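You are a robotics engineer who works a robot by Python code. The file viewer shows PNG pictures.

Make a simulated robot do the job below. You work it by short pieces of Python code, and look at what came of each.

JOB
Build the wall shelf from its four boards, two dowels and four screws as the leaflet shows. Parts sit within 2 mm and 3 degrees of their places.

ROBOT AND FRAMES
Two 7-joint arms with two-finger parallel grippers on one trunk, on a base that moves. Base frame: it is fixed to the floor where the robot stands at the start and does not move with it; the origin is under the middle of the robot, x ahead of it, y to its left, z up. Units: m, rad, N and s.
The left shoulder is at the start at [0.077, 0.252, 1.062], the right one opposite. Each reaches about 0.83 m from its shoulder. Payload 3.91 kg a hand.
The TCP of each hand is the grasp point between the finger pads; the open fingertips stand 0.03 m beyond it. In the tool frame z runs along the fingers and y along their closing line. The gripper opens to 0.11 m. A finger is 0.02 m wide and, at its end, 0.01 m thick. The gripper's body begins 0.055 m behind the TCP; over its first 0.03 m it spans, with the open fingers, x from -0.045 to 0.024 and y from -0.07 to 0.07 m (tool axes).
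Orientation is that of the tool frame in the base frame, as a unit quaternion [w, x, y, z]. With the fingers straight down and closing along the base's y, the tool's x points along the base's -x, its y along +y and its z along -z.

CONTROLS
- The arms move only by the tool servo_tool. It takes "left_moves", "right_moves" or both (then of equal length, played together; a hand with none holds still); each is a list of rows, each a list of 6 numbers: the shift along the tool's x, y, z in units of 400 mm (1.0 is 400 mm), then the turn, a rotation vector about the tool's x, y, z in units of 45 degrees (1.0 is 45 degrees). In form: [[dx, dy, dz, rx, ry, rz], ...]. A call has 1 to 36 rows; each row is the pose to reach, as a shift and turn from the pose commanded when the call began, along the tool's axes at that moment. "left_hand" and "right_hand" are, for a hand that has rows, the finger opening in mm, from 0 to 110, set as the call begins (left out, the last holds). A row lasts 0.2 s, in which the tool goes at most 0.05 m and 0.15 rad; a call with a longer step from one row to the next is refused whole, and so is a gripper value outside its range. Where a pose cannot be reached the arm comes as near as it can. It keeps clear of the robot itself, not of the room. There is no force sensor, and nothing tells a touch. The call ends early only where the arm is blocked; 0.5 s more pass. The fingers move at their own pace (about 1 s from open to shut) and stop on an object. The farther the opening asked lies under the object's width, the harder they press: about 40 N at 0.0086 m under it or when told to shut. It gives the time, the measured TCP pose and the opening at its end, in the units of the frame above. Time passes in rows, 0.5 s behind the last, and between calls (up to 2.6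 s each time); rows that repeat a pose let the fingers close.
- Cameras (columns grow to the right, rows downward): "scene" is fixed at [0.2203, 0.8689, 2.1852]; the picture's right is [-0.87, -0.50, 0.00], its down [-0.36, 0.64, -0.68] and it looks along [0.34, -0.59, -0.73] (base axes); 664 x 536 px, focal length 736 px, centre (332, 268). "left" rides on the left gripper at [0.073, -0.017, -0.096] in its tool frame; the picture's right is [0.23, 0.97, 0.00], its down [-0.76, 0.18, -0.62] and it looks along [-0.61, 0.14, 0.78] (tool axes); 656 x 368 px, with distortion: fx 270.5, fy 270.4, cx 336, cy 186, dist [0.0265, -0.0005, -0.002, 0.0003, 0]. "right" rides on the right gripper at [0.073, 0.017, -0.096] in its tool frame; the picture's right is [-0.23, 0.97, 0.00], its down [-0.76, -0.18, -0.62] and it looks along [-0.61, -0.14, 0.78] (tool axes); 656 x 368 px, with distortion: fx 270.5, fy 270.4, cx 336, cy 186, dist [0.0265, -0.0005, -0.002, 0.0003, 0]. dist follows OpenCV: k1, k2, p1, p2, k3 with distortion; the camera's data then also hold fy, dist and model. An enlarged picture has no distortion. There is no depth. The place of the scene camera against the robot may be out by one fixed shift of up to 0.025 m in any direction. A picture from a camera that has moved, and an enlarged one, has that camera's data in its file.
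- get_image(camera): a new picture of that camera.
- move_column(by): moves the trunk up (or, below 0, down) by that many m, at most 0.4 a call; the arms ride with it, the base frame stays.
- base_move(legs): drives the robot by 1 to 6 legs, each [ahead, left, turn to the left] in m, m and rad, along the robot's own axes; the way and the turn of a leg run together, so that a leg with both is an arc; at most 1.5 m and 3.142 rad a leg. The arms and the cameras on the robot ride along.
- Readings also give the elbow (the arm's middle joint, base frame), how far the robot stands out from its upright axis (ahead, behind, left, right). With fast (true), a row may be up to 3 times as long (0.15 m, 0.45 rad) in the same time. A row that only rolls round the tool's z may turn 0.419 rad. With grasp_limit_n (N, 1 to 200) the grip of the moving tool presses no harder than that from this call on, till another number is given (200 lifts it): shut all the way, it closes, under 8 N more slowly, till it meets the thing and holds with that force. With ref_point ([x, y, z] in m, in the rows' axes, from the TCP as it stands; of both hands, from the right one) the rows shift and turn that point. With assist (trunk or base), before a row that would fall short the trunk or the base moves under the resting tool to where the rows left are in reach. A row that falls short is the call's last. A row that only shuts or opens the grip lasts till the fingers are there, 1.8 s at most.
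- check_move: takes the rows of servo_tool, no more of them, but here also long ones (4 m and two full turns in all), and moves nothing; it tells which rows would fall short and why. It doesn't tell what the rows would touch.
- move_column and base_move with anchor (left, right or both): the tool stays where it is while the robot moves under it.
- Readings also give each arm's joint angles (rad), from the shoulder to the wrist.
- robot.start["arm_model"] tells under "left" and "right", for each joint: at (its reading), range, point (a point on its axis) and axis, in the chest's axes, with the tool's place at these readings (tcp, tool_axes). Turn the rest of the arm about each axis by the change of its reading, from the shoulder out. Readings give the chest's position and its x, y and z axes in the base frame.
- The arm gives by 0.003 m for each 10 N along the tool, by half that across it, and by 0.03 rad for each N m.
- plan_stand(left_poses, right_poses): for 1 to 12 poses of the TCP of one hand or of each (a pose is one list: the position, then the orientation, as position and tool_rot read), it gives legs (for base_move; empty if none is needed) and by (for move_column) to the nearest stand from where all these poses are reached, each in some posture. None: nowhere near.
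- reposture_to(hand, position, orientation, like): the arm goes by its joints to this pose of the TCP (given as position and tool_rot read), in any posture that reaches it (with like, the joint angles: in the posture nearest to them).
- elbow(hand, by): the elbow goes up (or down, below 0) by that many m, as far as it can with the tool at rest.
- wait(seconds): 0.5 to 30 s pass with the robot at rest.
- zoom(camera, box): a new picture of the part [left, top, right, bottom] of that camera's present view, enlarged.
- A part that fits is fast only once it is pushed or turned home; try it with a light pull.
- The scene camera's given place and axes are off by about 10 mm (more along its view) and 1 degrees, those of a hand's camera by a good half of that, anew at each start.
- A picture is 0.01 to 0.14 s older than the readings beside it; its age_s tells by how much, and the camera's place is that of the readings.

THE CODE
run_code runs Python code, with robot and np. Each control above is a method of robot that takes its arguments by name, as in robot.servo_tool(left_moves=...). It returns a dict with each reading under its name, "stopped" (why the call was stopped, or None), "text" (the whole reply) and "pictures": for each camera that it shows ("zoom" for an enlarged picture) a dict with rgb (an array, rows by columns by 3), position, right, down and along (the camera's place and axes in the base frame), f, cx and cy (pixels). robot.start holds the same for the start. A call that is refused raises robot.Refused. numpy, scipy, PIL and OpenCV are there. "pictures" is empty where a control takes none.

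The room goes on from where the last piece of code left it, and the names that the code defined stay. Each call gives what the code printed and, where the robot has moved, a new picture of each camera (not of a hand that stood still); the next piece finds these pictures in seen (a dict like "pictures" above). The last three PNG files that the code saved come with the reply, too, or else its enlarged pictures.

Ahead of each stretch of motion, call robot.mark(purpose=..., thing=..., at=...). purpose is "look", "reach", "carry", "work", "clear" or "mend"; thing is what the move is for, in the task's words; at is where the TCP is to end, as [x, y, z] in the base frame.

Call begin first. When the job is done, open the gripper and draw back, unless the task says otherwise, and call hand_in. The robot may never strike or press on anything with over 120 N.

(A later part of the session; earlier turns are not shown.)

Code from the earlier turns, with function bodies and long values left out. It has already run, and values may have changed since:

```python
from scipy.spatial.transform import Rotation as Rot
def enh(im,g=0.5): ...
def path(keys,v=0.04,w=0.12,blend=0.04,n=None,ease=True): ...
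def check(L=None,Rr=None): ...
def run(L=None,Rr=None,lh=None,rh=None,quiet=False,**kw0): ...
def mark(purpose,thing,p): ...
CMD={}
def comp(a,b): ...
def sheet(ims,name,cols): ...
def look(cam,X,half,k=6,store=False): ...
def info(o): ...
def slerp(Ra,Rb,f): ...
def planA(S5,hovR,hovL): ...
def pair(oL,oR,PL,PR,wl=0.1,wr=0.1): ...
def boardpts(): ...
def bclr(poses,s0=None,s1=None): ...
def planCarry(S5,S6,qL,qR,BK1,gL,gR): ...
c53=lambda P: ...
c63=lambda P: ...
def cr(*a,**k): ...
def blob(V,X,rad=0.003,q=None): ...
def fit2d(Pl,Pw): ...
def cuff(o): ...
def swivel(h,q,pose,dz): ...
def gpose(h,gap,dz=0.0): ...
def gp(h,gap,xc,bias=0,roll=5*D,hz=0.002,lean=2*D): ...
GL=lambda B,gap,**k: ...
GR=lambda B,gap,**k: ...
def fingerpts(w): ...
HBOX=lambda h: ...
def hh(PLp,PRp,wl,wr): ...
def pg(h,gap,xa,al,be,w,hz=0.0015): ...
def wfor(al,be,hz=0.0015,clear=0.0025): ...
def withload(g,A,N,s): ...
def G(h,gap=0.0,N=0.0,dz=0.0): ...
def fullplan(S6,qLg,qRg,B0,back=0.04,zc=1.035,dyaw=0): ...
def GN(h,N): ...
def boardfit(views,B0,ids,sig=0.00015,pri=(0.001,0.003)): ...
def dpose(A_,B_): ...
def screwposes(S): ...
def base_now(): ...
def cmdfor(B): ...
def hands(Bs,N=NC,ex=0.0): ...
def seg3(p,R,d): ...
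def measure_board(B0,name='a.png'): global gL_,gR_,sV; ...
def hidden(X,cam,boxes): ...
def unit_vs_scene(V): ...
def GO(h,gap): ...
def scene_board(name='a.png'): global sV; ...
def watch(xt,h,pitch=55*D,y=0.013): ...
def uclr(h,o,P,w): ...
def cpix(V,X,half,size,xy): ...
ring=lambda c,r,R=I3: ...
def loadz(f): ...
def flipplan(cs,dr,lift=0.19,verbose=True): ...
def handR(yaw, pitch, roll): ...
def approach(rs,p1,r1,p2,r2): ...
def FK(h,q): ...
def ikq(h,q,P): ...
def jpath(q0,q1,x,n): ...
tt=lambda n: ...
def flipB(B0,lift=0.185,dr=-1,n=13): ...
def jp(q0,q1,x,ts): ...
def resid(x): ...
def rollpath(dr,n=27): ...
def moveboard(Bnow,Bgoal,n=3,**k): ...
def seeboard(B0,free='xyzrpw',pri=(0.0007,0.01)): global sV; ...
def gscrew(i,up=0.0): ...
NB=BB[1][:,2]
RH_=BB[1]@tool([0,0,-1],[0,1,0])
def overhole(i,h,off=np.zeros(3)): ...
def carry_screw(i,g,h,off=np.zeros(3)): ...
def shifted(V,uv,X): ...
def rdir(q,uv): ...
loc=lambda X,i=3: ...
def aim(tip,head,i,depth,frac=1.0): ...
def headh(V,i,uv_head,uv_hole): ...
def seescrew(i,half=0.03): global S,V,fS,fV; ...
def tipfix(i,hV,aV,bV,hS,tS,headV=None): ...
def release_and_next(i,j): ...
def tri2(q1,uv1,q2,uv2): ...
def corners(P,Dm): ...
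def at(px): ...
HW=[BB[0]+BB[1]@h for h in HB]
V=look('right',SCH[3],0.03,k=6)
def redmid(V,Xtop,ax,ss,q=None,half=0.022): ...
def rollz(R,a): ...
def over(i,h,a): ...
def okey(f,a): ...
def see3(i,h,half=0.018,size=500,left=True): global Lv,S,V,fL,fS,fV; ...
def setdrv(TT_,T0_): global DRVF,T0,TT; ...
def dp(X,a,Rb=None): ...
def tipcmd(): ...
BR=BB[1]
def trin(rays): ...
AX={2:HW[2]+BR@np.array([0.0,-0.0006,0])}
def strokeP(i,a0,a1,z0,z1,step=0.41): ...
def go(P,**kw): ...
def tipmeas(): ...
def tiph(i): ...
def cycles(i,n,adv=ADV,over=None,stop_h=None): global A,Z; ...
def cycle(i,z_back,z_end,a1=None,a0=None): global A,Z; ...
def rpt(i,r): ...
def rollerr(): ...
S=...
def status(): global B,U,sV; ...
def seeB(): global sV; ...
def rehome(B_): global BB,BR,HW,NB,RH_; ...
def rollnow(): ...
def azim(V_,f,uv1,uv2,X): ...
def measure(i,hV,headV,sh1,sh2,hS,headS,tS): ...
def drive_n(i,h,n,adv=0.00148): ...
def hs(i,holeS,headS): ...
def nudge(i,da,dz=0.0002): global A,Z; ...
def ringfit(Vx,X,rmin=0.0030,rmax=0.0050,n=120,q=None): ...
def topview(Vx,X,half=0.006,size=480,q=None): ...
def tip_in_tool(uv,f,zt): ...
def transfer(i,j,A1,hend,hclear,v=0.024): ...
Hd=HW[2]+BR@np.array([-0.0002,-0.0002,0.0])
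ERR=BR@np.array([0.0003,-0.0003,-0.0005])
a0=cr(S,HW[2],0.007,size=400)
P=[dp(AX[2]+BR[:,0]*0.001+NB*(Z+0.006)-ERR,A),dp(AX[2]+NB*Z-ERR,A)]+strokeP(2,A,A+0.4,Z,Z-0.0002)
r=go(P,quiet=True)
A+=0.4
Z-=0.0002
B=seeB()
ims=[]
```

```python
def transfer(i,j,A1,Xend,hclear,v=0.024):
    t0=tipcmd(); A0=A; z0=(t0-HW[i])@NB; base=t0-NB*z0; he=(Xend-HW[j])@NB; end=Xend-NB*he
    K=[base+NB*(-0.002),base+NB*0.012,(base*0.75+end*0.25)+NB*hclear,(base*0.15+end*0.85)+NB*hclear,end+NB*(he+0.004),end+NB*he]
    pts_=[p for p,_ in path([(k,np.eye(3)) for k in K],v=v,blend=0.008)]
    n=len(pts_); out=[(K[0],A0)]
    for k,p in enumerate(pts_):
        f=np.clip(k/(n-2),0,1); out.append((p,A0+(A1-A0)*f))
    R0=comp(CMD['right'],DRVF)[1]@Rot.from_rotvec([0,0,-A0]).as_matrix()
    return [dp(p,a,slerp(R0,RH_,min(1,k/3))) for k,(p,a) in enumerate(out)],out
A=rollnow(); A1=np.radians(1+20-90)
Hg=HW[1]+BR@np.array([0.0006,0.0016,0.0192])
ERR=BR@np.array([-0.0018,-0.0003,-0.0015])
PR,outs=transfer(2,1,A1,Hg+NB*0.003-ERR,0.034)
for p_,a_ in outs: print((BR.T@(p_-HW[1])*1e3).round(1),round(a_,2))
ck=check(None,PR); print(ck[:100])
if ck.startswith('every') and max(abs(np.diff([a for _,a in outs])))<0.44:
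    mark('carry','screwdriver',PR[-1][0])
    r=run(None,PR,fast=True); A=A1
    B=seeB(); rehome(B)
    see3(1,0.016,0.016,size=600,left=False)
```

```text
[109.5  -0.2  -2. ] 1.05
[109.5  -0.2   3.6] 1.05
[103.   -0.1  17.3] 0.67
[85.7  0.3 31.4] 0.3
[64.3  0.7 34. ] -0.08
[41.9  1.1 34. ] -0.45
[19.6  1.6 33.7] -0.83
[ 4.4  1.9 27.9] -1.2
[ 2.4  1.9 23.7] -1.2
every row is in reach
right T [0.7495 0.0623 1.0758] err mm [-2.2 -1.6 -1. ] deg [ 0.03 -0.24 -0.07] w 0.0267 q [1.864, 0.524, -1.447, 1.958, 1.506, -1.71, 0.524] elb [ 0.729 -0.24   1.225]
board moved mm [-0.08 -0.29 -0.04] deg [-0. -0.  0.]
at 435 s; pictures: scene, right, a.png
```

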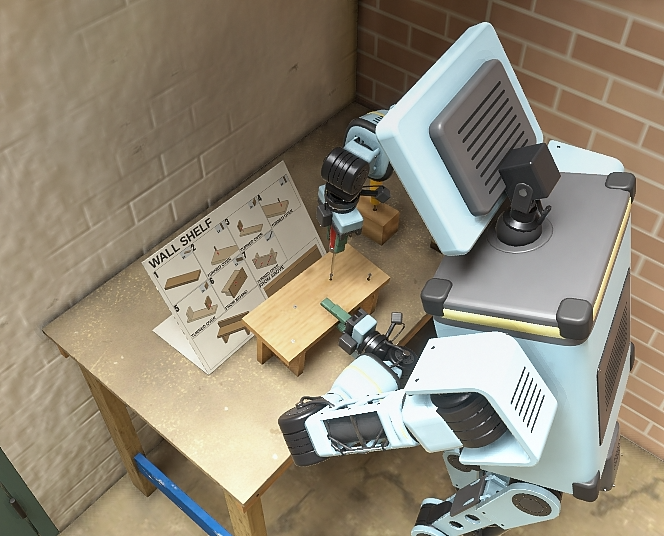

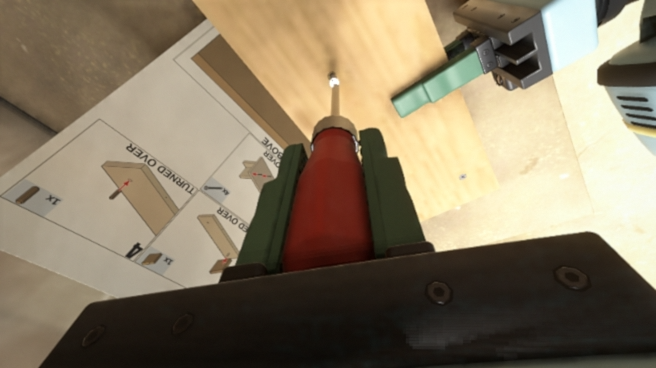

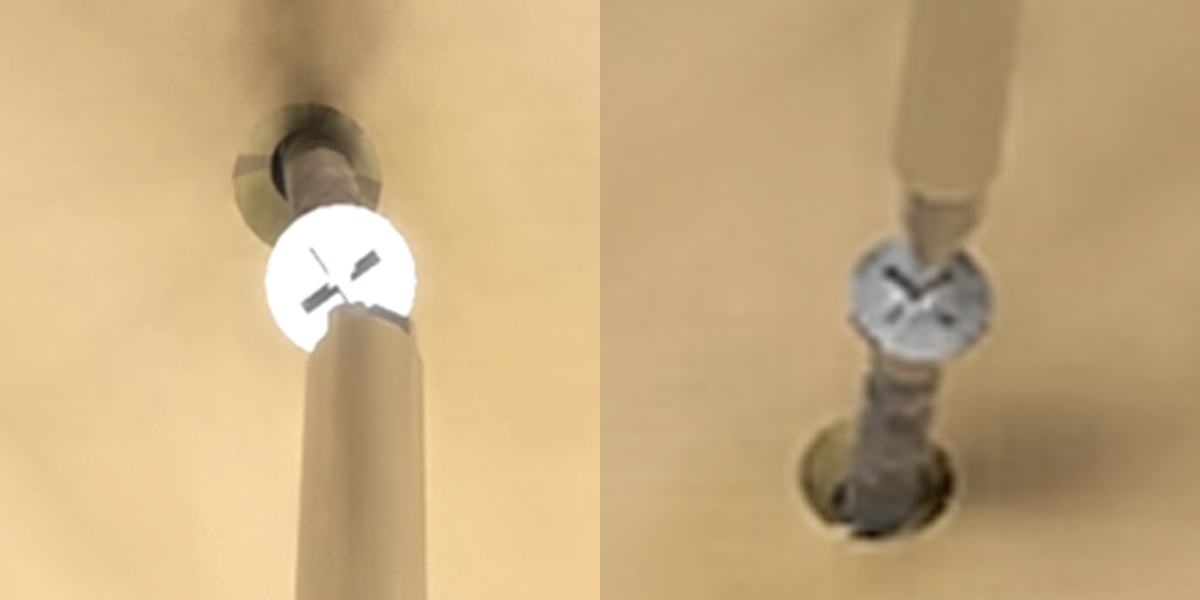

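```python
Hd,Tp,t1,t2=measure(1,(307,174),(341,282),(366,370),(362,600),(278,477),(321,299),(333,268))
ERR=Tp-tipcmd(); print(BR.T@ERR*1e3)
d=BR.T@(Tp-Hd)
if np.linalg.norm(d[:2])<0.0025 and d[2]>0.0008:
    mark('work','screw',dp(Hd-NB*0.003,A)[0])
    r=run(None,[dp(Hd+NB*0.0015-ERR,A),dp(Hd-NB*0.0005-ERR,A),dp(Hd-NB*0.0035-ERR,A)])
    see3(1,0.016,0.016,size=600,left=False)
```

```text
head [ 1.15  1.96 19.25] 0.33
tip [ 1.76  3.13 23.61] vs head [0.61 1.18 4.36] cond 0.57 hand px [367. 303.]
tip in tool: by readings [ -0.56  -0.23 135.57] by hand camera [  0.93   0.19 136.79]
[-0.715   0.9401 -0.1207]
right T [0.7538 0.0623 1.068 ] err mm [-0.  -0.8 -1.1] deg [ 0.04 -0.24 -0.32] w 0.0267 q [1.85, 0.529, -1.456, 1.955, 1.491, -1.7, 0.518] elb [ 0.729 -0.241  1.221]
at 436 s; pictures: scene, right, a.png
```

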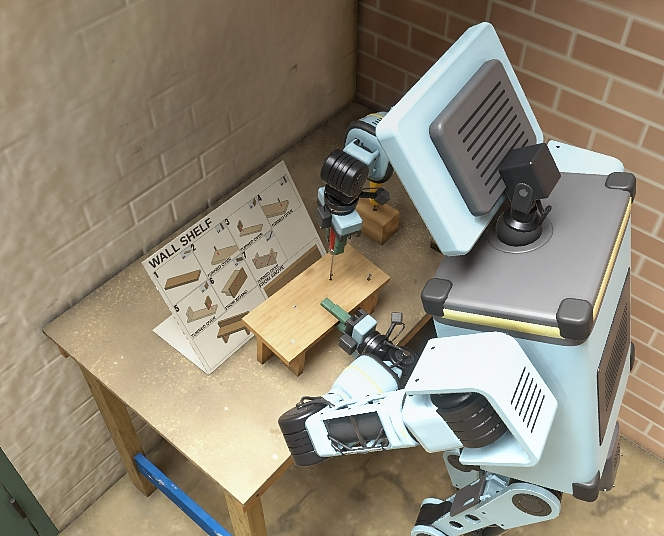

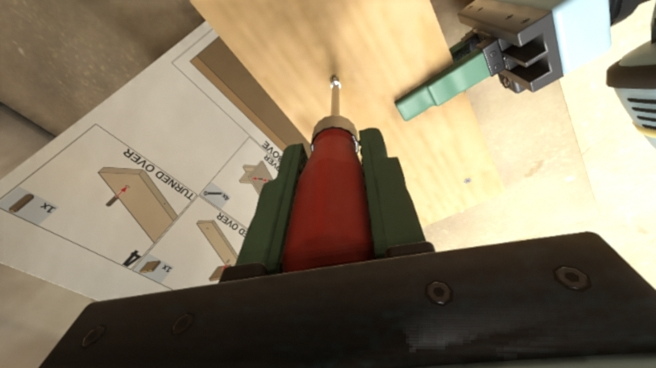

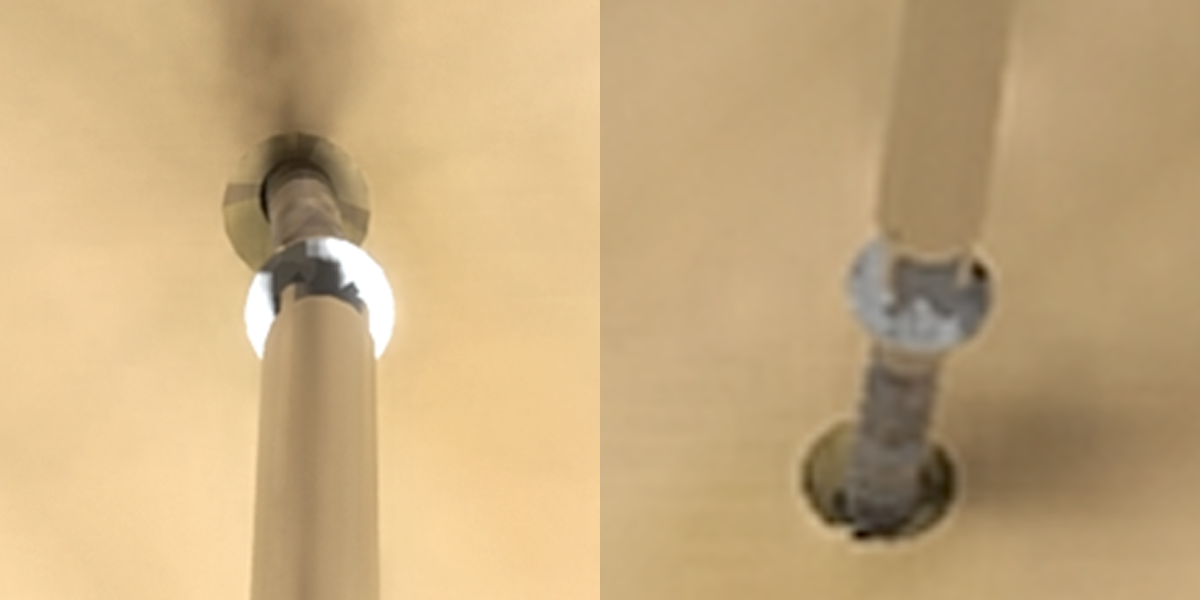

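```python
ERR=BR@np.array([0.0002,-0.0003,-0.0005])
AX[1]=HW[1].copy()
AHI,ALO=1.14,-4.53
Z=0.0190-0.0027-0.0052
lean=Hd-HW[1]-NB*((Hd-HW[1])@NB)
P=[dp(AX[1]+lean*0.5+NB*(Z+0.002)-ERR,A),dp(AX[1]+lean*0.1+NB*Z-ERR,A)]+strokeP(1,A,AHI,Z,Z-0.0007)
r=go(P,quiet=True); A=AHI; Z-=0.0007; rpt(1,r)
h=drive_n(1,0.0183,2,adv=0.00155)
B=seeB(); rehome(B)
see3(1,0.010,0.016,size=600,left=False)
```

```text
t 438 tip 14.81 cmd 10.40 over 4.41 lat [ 0.6 -0.4] rollerr -0.38 w 0.0266 q [ 1.78  0.54 -1.38  1.96  1.45 -1.75  2.84]
t 445 tip 13.34 cmd 7.76 over 5.58 lat [-0.5 -1.3] rollerr -0.21 w 0.0266 q [ 1.78  0.54 -1.39  1.96  1.45 -1.74  2.84]
t 451 tip 11.30 cmd 6.13 over 5.17 lat [-0.3 -1. ] rollerr -0.39 w 0.0266 q [ 1.78  0.54 -1.39  1.96  1.44 -1.74  2.83]
board moved mm [-0.01  0.26  0.03] deg [-0.   -0.01  0.08]
at 451 s; pictures: scene, right, a.png
```

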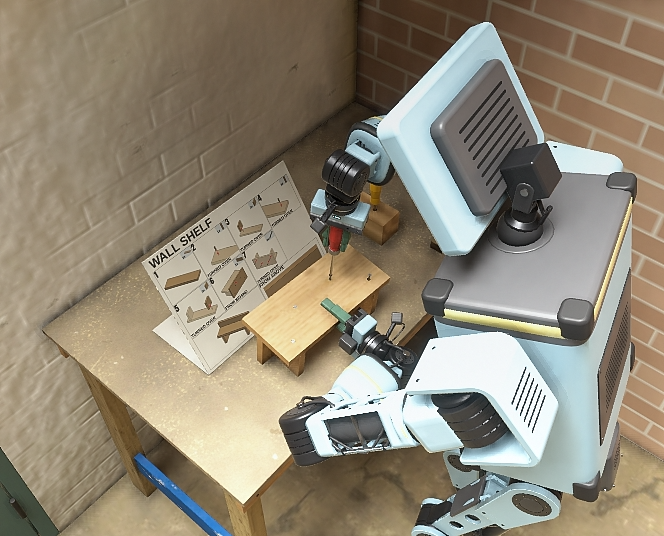

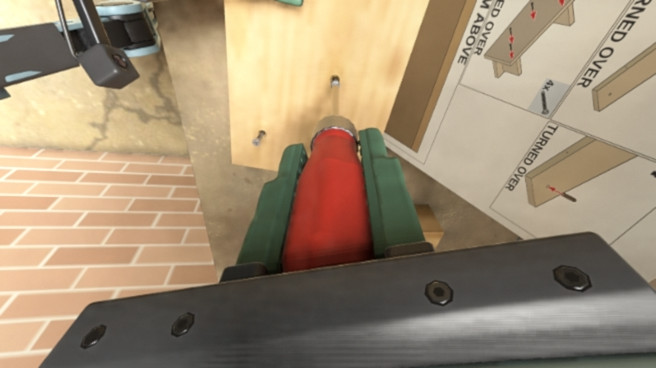

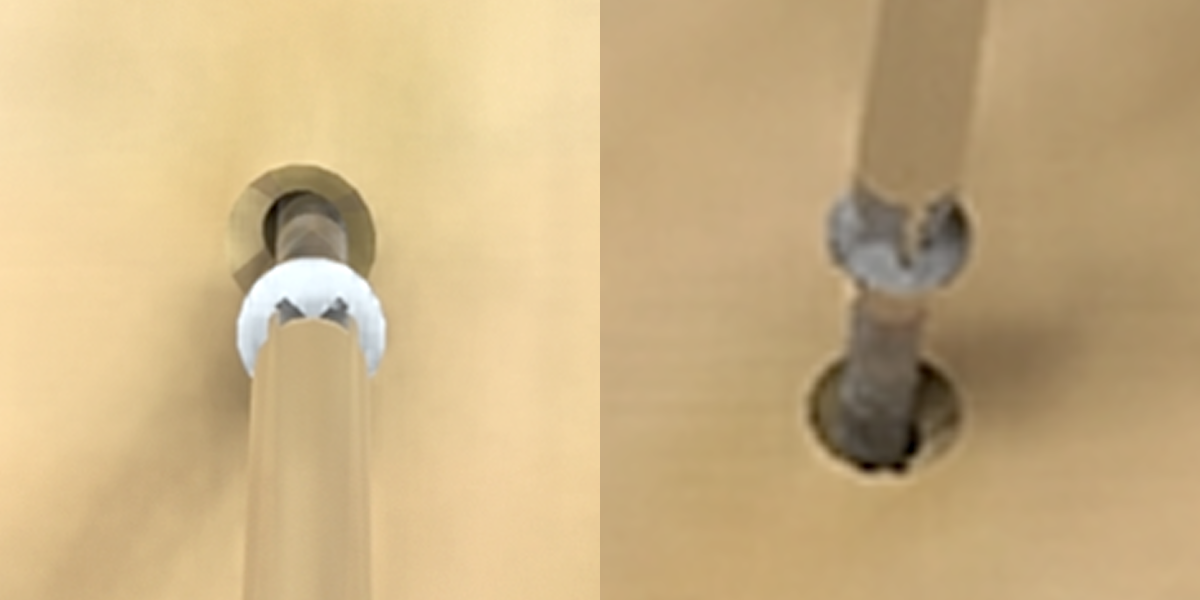

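```python
def hh(i,hV,headV,hS,headS):
    qV=shifted(V,fV(hV),HW[i]); qS=shifted(S,fS(hS),HW[i])
    X,gap=tri2(qV,fV(headV),qS,fS(headS)); print('head',(BR.T@(X-HW[i])*1e3).round(2),round(gap*1e3,2),'scene only',round(hs(i,hS,headS)*1e3,2)); return X
hh(1,(302,234),(312,331),(286,413),(300,234))
AX[1]=HW[1]+BR@np.array([0,-0.0002,0])
h=drive_n(1,0.0151,8,adv=0.00157); print(h)
B=seeB(); rehome(B)
see3(1,0.001,0.010,size=600,left=False)
```

```text
head [-0.17 -0.68 15.36] 0.26 scene only 16.02
t 457 tip 9.99 cmd 3.33 over 6.65 lat [ 0.5 -1.6] rollerr -0.63 w 0.0266 q [ 1.78  0.54 -1.39  1.96  1.44 -1.74  2.83]
t 463 tip 7.83 cmd 1.18 over 6.65 lat [-0.5 -1.7] rollerr -0.40 w 0.0266 q [ 1.77  0.53 -1.39  1.96  1.43 -1.74  2.84]
t 469 tip 6.43 cmd -1.33 over 7.76 lat [-0.4 -1. ] rollerr -0.39 w 0.0266 q [ 1.77  0.54 -1.39  1.96  1.43 -1.74  2.83]
t 475 tip 4.26 cmd -3.48 over 7.74 lat [-0.8 -1.7] rollerr -0.62 w 0.0266 q [ 1.76  0.54 -1.38  1.96  1.43 -1.74  2.83]
t 481 tip 3.68 cmd -5.91 over 9.59 lat [ 1.2 -0.7] rollerr -0.47 w 0.0266 q [ 1.76  0.54 -1.39  1.96  1.42 -1.74  2.83]
t 487 tip 3.44 cmd -7.58 over 11.02 lat [ 0.8 -0.8] rollerr -0.72 w 0.0266 q [ 1.74  0.53 -1.38  1.96  1.42 -1.74  2.82]
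t 493 tip 0.27 cmd -8.63 over 8.90 lat [ 1.8 -1.4] rollerr -0.54 w 0.0269 q [ 1.74  0.54 -1.38  1.96  1.4  -1.74  2.82]
t 499 tip -0.91 cmd -10.89 over 9.98 lat [ 0.5 -2. ] rollerr -0.89 w 0.0270 q [ 1.75  0.53 -1.39  1.96  1.41 -1.74  2.82]
0.002539999999999999
board moved mm [ 0.22 -0.19 -0.02] deg [-0.   -0.01  0.1 ]
at 499 s; pictures: scene, right, a.png
```

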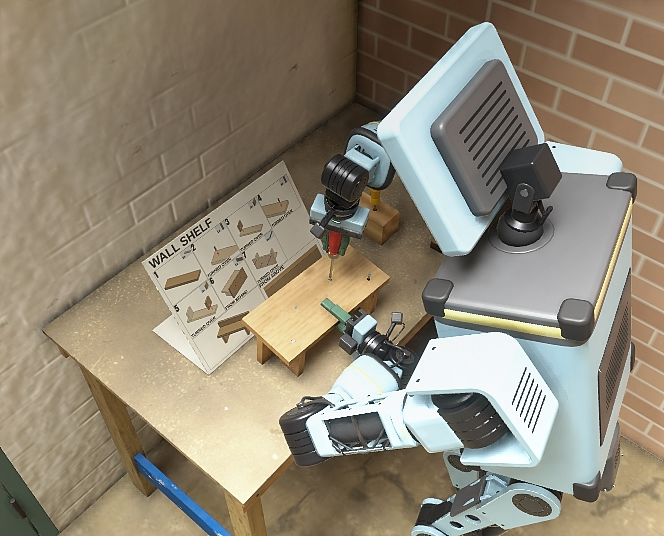

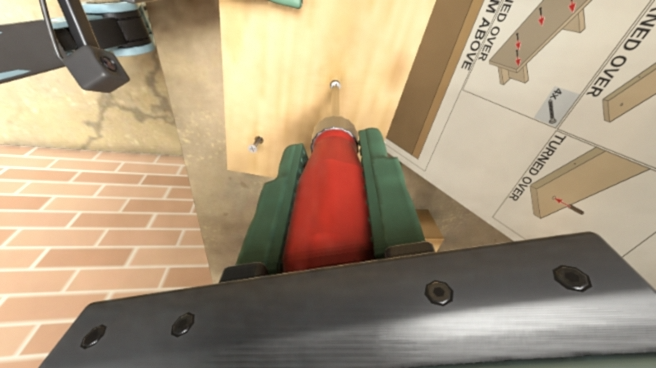

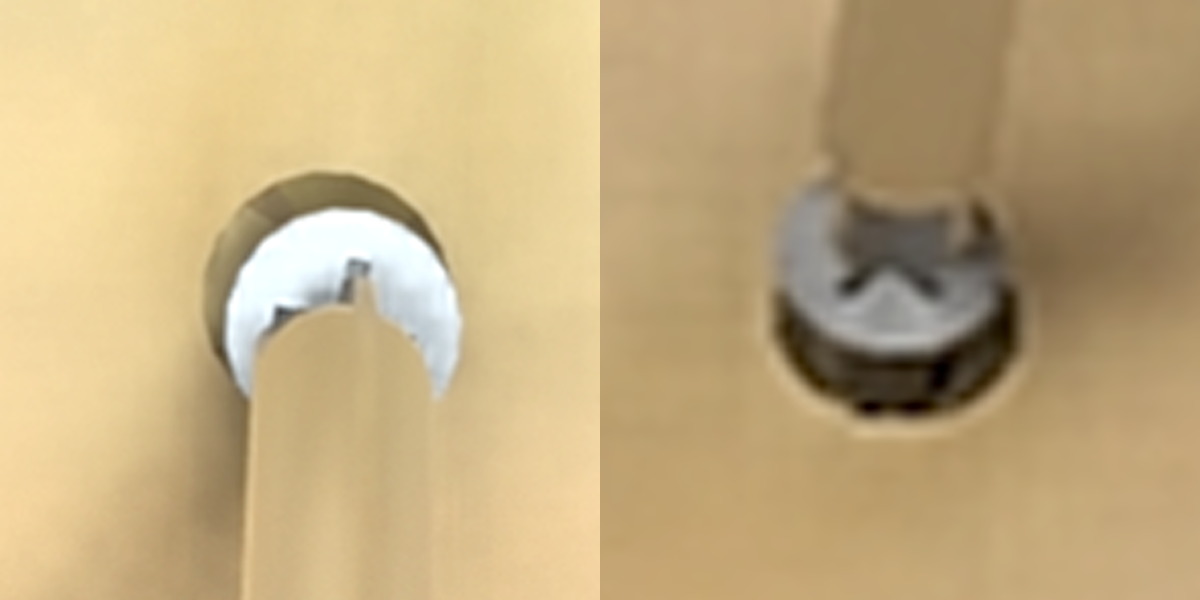

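```python
X=hh(1,(329,291),(344,322),(296,318),(292,261))
h=(X-HW[1])@NB
if h>0.002:
    zb=-0.0008-0.0105
    ok=cycle(1,zb,zb-0.0016)
    see3(1,0.001,0.008,size=600,left=False)
```

```text
head [-0.06 -0.53  2.63] 0.02 scene only 3.13
t 505 tip -2.25 cmd -12.90 over 10.65 lat [ 2.  -0.7] rollerr -1.27 w 0.0269 q [ 1.74  0.53 -1.38  1.96  1.4  -1.74  2.81]
at 505 s; pictures: scene, a.png
```

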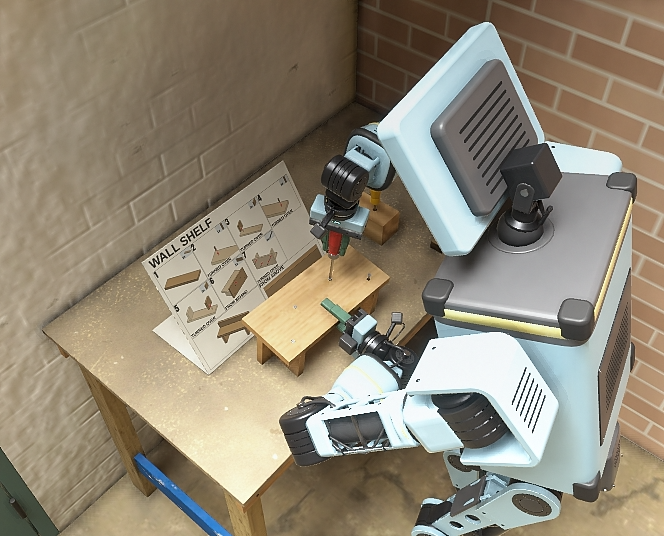

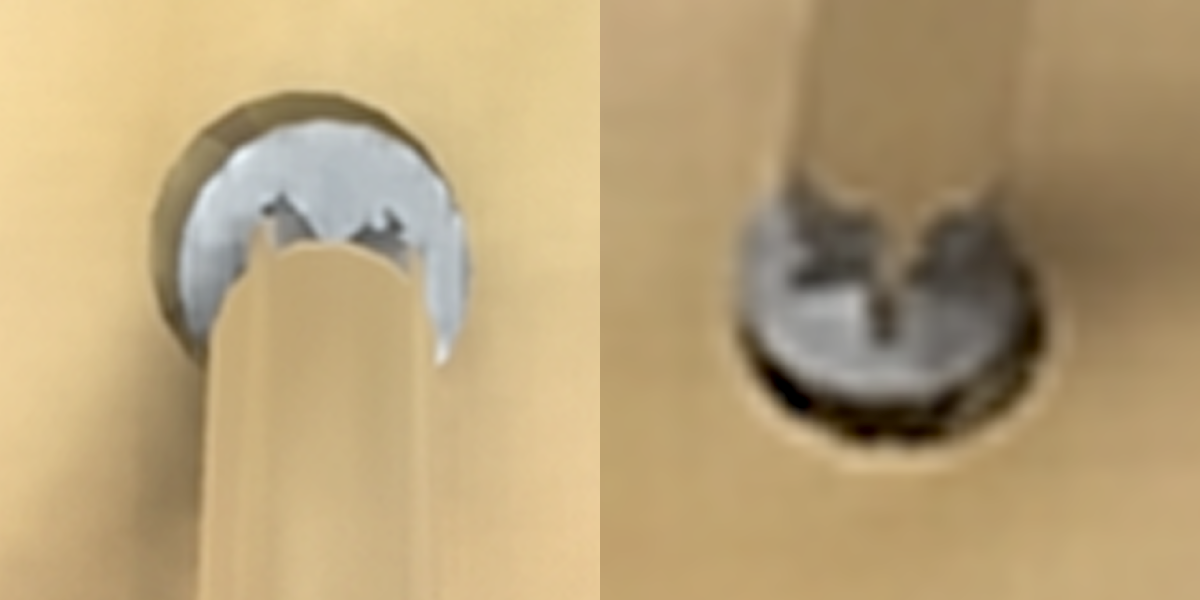

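```python
X=hh(1,(306,242),(324,261),(291,318),(281,283))
zb=-0.0022-0.0118
ok=cycle(1,zb,zb-0.001,a1=-1.26)
see3(1,0.001,0.008,size=600,left=False)
```

```text
head [-0.06 -0.52  1.02] 0.03 scene only 1.49
t 510 tip -3.67 cmd -15.00 over 11.33 lat [ 1.8 -1.5] rollerr -1.33 w 0.0268 q [ 1.84  0.54 -1.5   1.96  1.45 -1.66  0.43]
at 510 s; pictures: scene, right, a.png
```

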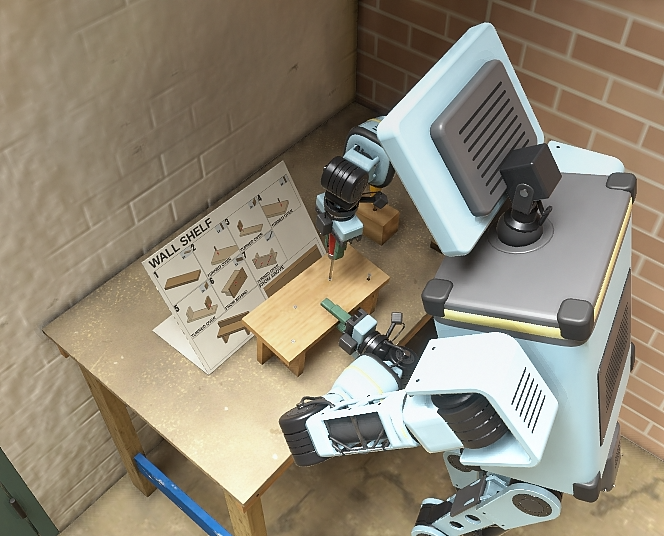

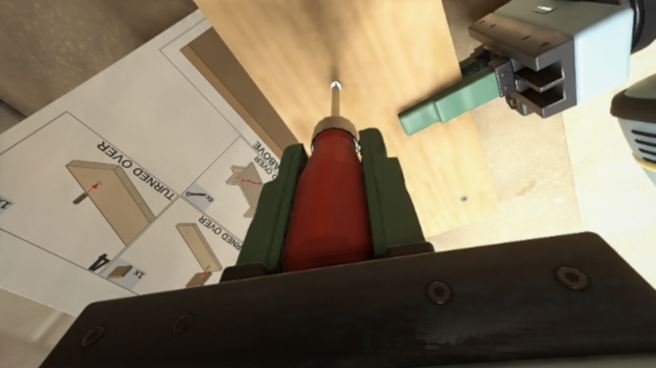

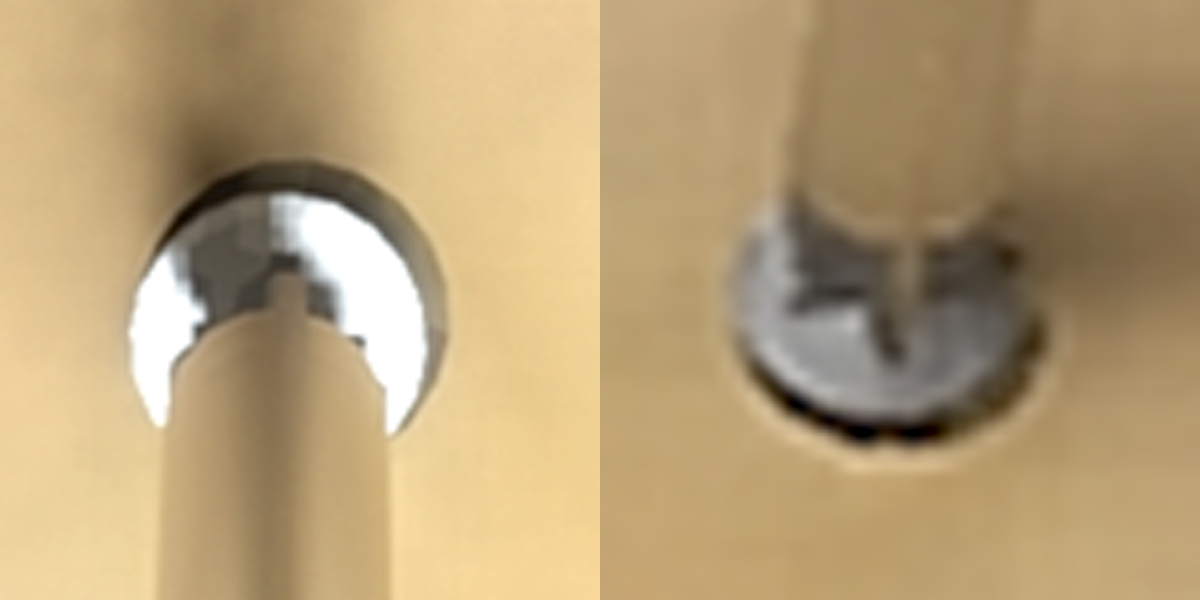

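```python
X=hh(1,(292,312),(280,337),(291,318),(280,302))
ims=[cr(S,HW[1],0.007,size=300)]
for k in range(2):
    r=go(strokeP(1,A,A+0.4,Z,Z-0.0003),quiet=True); A+=0.4; Z-=0.0003; rpt(1,r)
    S=look('scene',HW[1],0.02,k=6); ims.append(cr(S,HW[1],0.007,size=300))
    if rollerr()<-1.65 or rollerr()>-0.7: break
see3(1,0.001,0.008,size=600,left=False)
sheet(ims+[cr(V,HW[1],0.007,size=300)],'a.png',4)
```

```text
head [ 0.21 -0.4   0.61] 0.21 scene only 0.64
t 511 tip -3.74 cmd -15.30 over 11.56 lat [ 2.  -1.5] rollerr -1.13 w 0.0268 q [ 1.82  0.54 -1.47  1.95  1.44 -1.68  0.83]
t 512 tip -3.84 cmd -15.60 over 11.76 lat [ 2.3 -1.3] rollerr -1.17 w 0.0268 q [ 1.8   0.54 -1.46  1.95  1.44 -1.68  1.22]
at 511 s; pictures: scene, right, a.png
```

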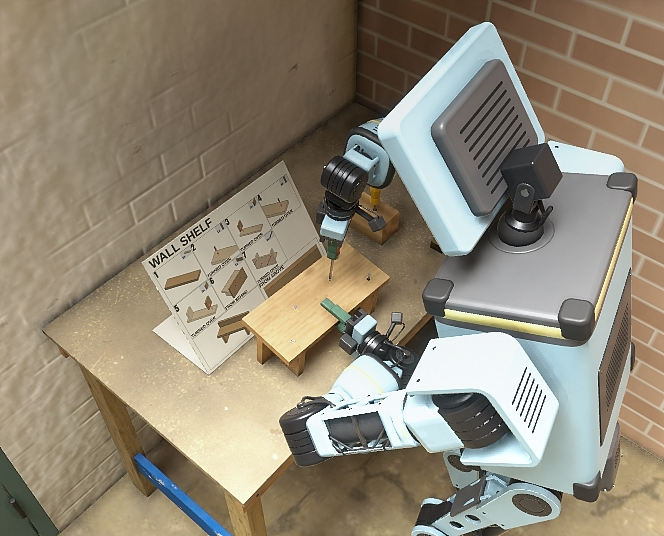

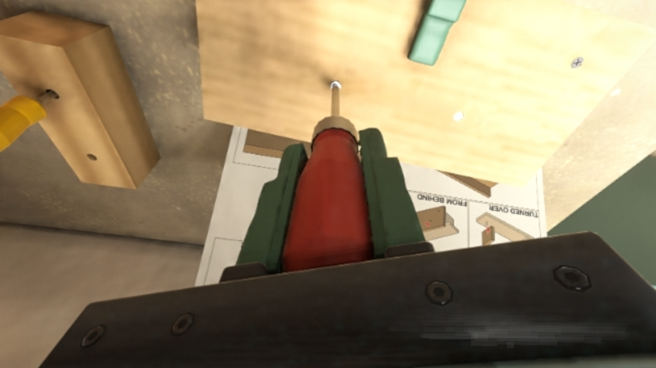

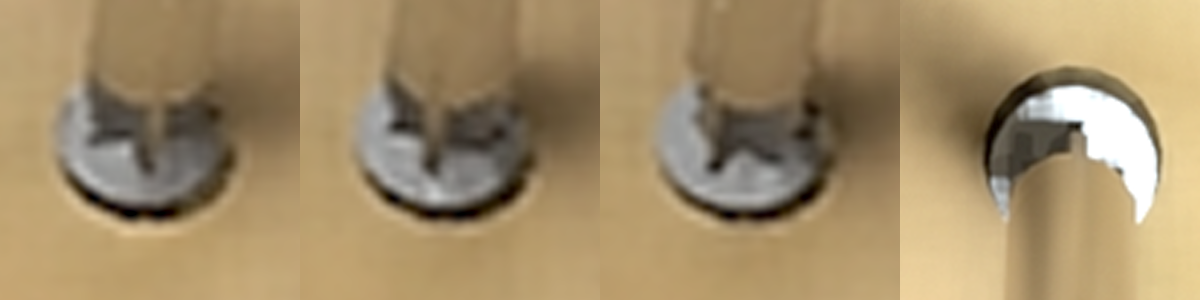

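```python
ims=[cr(S,HW[1],0.007,size=300)]
for k in range(4):
    r=go(strokeP(1,A,A+0.4,Z,Z-0.0001),quiet=True); A+=0.4; Z-=0.0001; rpt(1,r)
    S=look('scene',HW[1],0.02,k=6); ims.append(cr(S,HW[1],0.007,size=300))
    if rollerr()<-1.6 or rollerr()>-0.7: break
see3(1,0.001,0.008,size=600,left=False)
sheet(ims+[cr(V,HW[1],0.007,size=300)],'a.png',len(ims)+1)
```

```text
t 512 tip -3.01 cmd -15.70 over 12.69 lat [ 1.1 -1.9] rollerr -1.42 w 0.0267 q [ 1.78  0.54 -1.44  1.96  1.42 -1.7   1.61]
t 513 tip -3.11 cmd -15.80 over 12.69 lat [ 1.4 -1.3] rollerr -1.33 w 0.0267 q [ 1.77  0.54 -1.42  1.96  1.42 -1.71  2.01]
t 513 tip -2.39 cmd -15.90 over 13.51 lat [1.1 0. ] rollerr -1.20 w 0.0267 q [ 1.74  0.54 -1.39  1.96  1.4  -1.73  2.41]
t 514 tip -2.44 cmd -16.00 over 13.56 lat [1.  0.1] rollerr -1.26 w 0.0268 q [ 1.73  0.54 -1.38  1.96  1.4  -1.74  2.81]
at 514 s; pictures: scene, right, a.png
```

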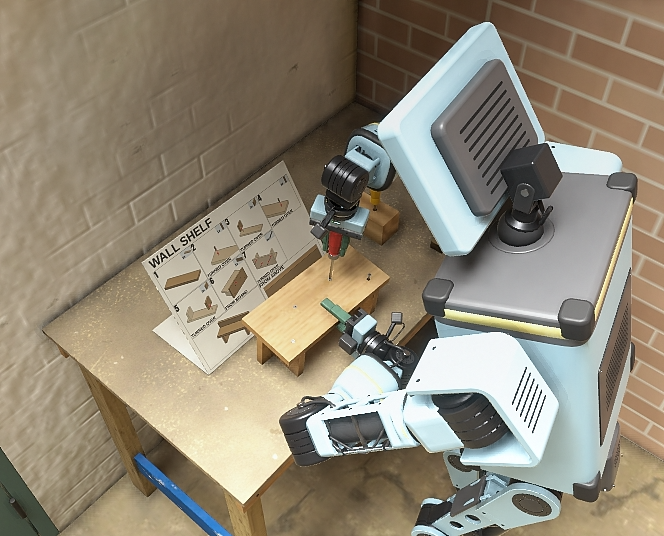

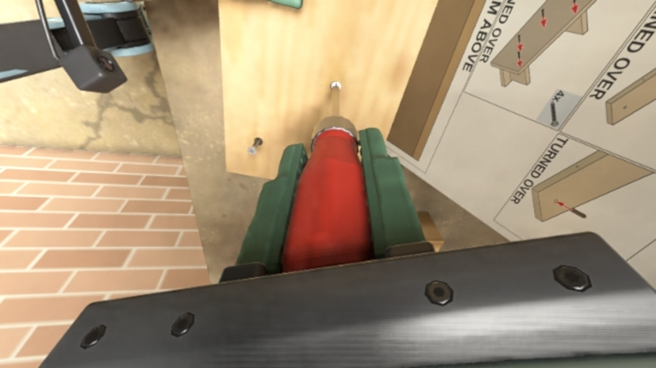

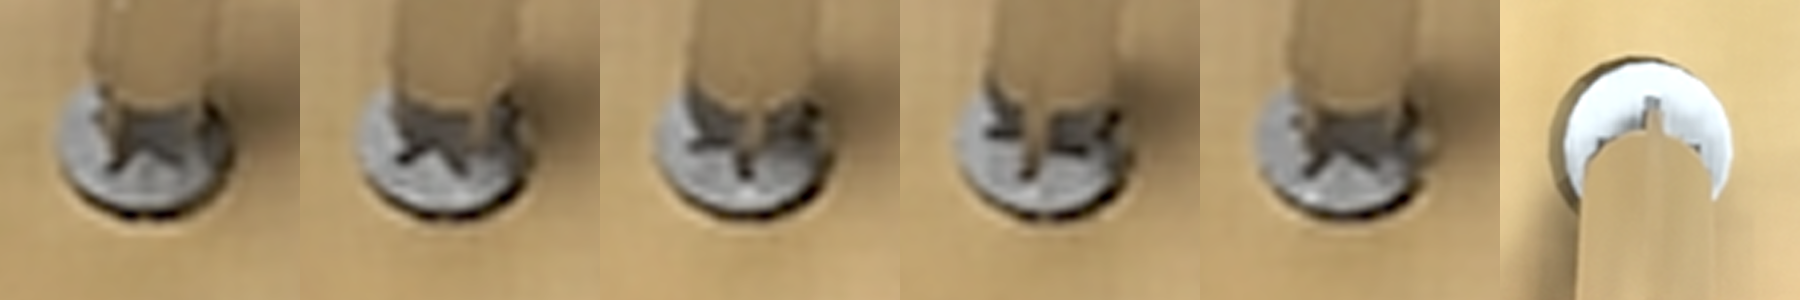

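```python
ims=[cr(S,HW[1],0.007,size=300)]
ok=cycle(1,Z+0.0005,Z+0.0003,a0=-0.9,a1=-0.1)
S=look('scene',HW[1],0.02,k=6); ims.append(cr(S,HW[1],0.007,size=300))
for k in range(2):
    if rollerr()<-1.6 or rollerr()>-0.7: break
    r=go(strokeP(1,A,A+0.35,Z,Z-0.0001),quiet=True); A+=0.35; Z-=0.0001; rpt(1,r)
    S=look('scene',HW[1],0.02,k=6); ims.append(cr(S,HW[1],0.007,size=300))
see3(1,0.001,0.008,size=600,left=False)
sheet(ims+[cr(V,HW[1],0.007,size=300)],'a.png',len(ims)+1)
```

```text
t 516 tip -3.91 cmd -15.70 over 11.79 lat [ 0.4 -1.4] rollerr -0.64 w 0.0269 q [ 1.8   0.54 -1.45  1.95  1.44 -1.69  1.58]
at 516 s; pictures: scene, right, a.png
```

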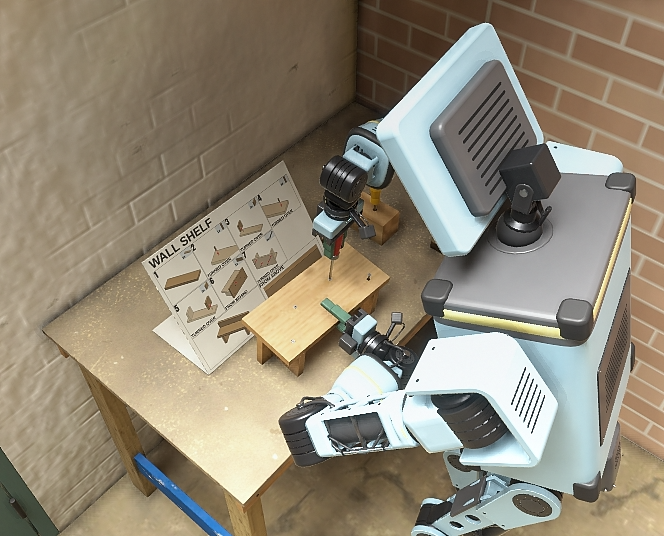

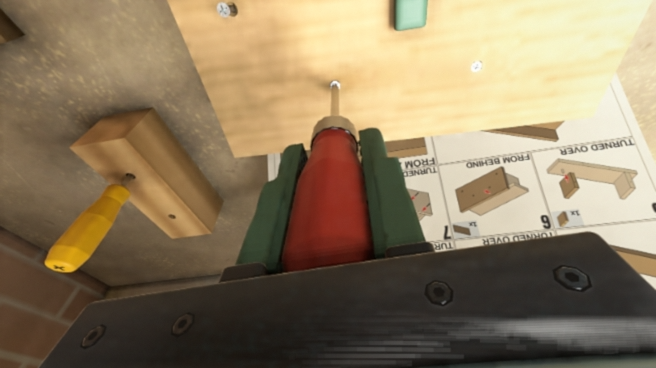

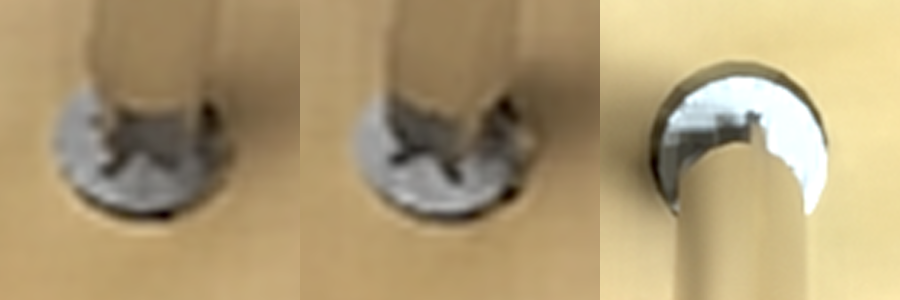

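```python
ims=[cr(S,HW[1],0.007,size=300)]
for k in range(3):
    r=go(strokeP(1,A,A+0.35,Z,Z-0.0001),quiet=True); A+=0.35; Z-=0.0001; rpt(1,r)
    S=look('scene',HW[1],0.02,k=6); ims.append(cr(S,HW[1],0.007,size=300))
    if rollerr()<-1.55 or rollerr()>-0.7: break
see3(1,0.001,0.008,size=600,left=False)
sheet(ims+[cr(V,HW[1],0.007,size=300)],'a.png',len(ims)+1)
```

```text
t 517 tip -3.17 cmd -15.80 over 12.63 lat [ 0.9 -1.8] rollerr -1.38 w 0.0271 q [ 1.77  0.54 -1.42  1.96  1.42 -1.71  1.92]
t 518 tip -2.67 cmd -15.90 over 13.23 lat [ 1.  -1.7] rollerr -1.57 w 0.0273 q [ 1.76  0.54 -1.41  1.95  1.41 -1.71  2.26]
at 518 s; pictures: scene, right, a.png
```

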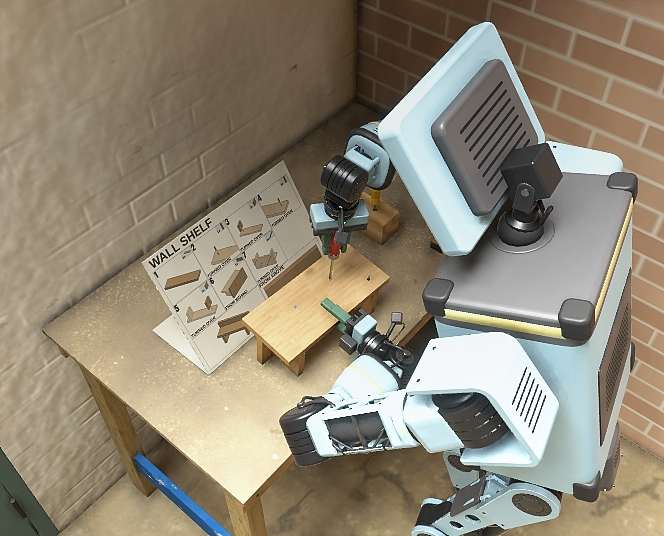

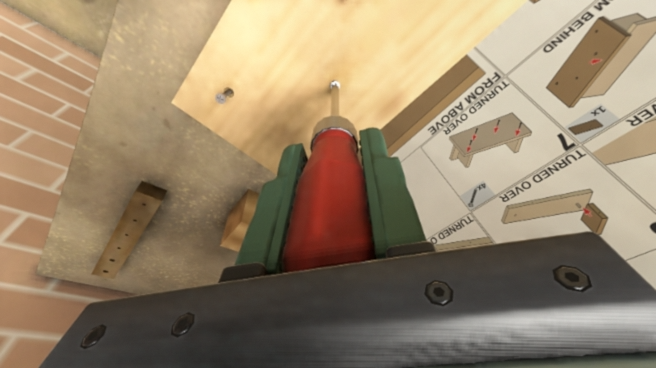

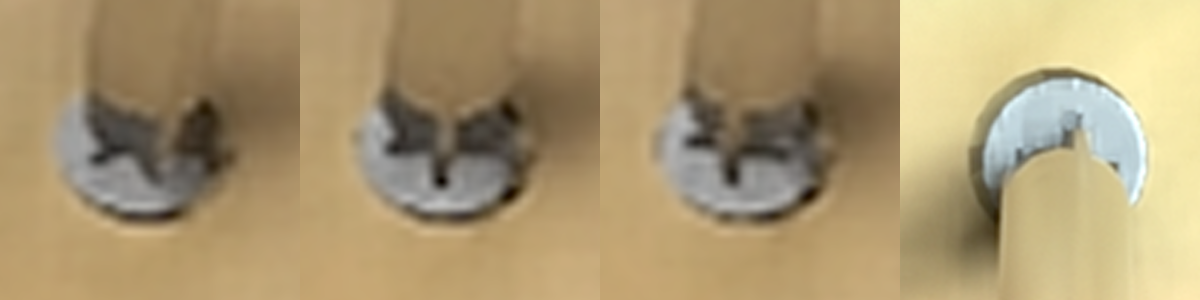

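```python
nudge(1,0.2,dz=0.0)
```

```text
t 518 tip -3.78 cmd -15.90 over 12.12 lat [ 1.2 -1.8] rollerr -1.42 w 0.0278 q [ 1.74  0.54 -1.4   1.95  1.41 -1.73  2.46]
board moved mm [ 0.09 -0.16 -0.02] deg [ 0.    0.   -0.01]
at 518 s; pictures: scene, right, a.png
```

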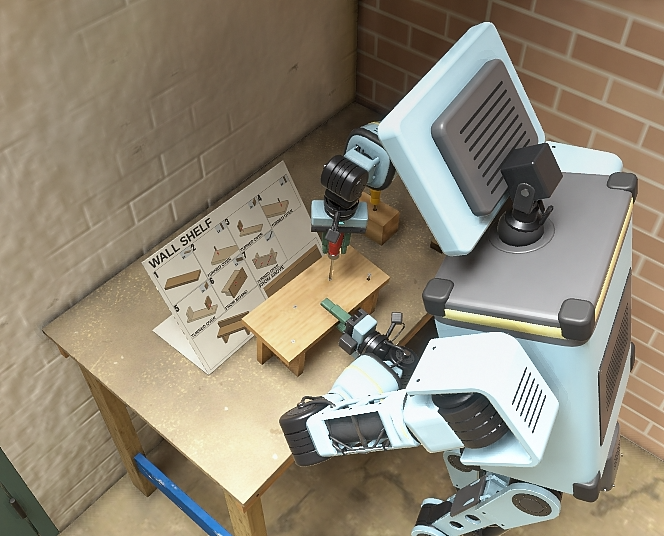

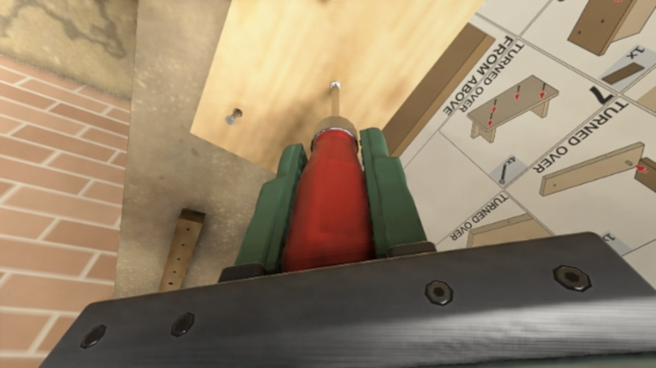

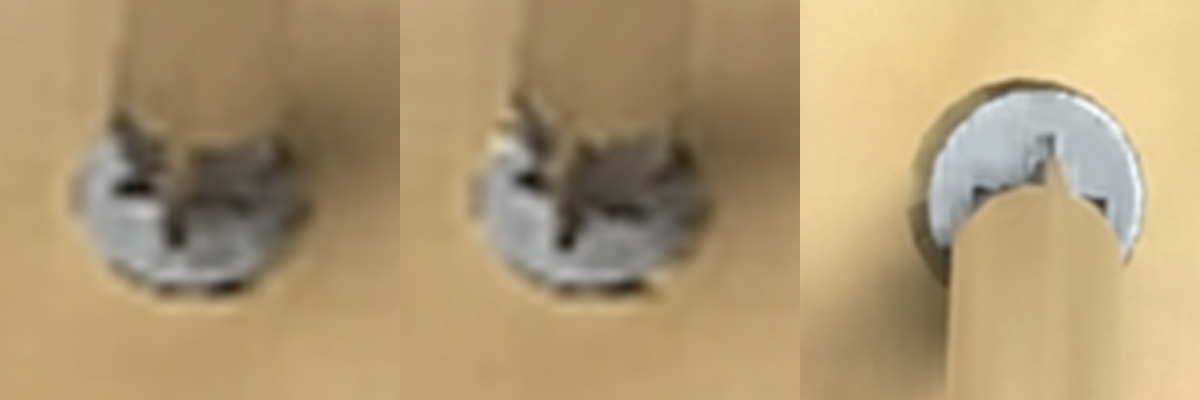

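```python
B=seeB(); rehome(B)
Sx=look('scene',HW[0]+NB*0.019,0.02,k=6); Vx=look('right',HW[0]+NB*0.012,0.025,k=6)
sheet([enh(topview(Sx,HW[0]+NB*0.0193,0.007,400),0.7),topview(Vx,HW[0]+NB*0.0193,0.007,400)],'a.png',2)
```

```text
board moved mm [ 0.09 -0.16 -0.02] deg [ 0.    0.   -0.01]
at 518 s; pictures: a.png
```

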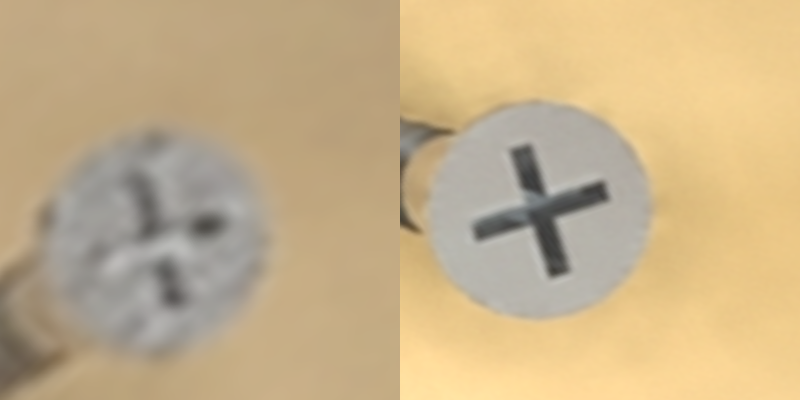

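```python
A=rollnow(); A1=np.radians(-17-26)
Hg=HW[0]+BR@np.array([0.0013,0.0013,0.0192])
ERR=BR@np.array([-0.0008,0.0005,-0.0006])
PR,outs=transfer(1,0,A1,Hg+NB*0.003-ERR,0.034)
for p_,a_ in outs: print((BR.T@(p_-HW[0])*1e3).round(1),round(a_,2))
ck=check(None,PR); print(ck[:100])
if ck.startswith('every') and max(abs(np.diff([a for _,a in outs])))<0.44:
    mark('carry','screwdriver',PR[-1][0])
    r=run(None,PR,fast=True); A=A1
    B=seeB(); rehome(B)
    see3(0,0.016,0.016,size=600,left=False)
```

```text
[ 63.5 -58.5  -2. ] 0.8
[ 63.5 -58.5   3.7] 0.8
[ 59.  -54.2  18.4] 0.49
[ 47.1 -42.7  33.5] 0.18
[ 30.8 -26.9  34. ] -0.13
[ 14.3 -11.   34. ] -0.44
[ 3.5 -0.6 27.4] -0.75
[ 2.1  0.8 22.8] -0.75
every row is in reach
right T [0.6909 0.0031 1.0691] err mm [-0.2 -0.3  0. ] deg [-0.11  0.06  0.08] w 0.028 q [1.796, 0.696, -1.384, 2.271, 1.525, -1.756, 1.107] elb [ 0.713 -0.297  1.211]
board moved mm [-0.13 -0.28 -0.03] deg [ 0.    0.   -0.02]
at 520 s; pictures: scene, right, a.png
```

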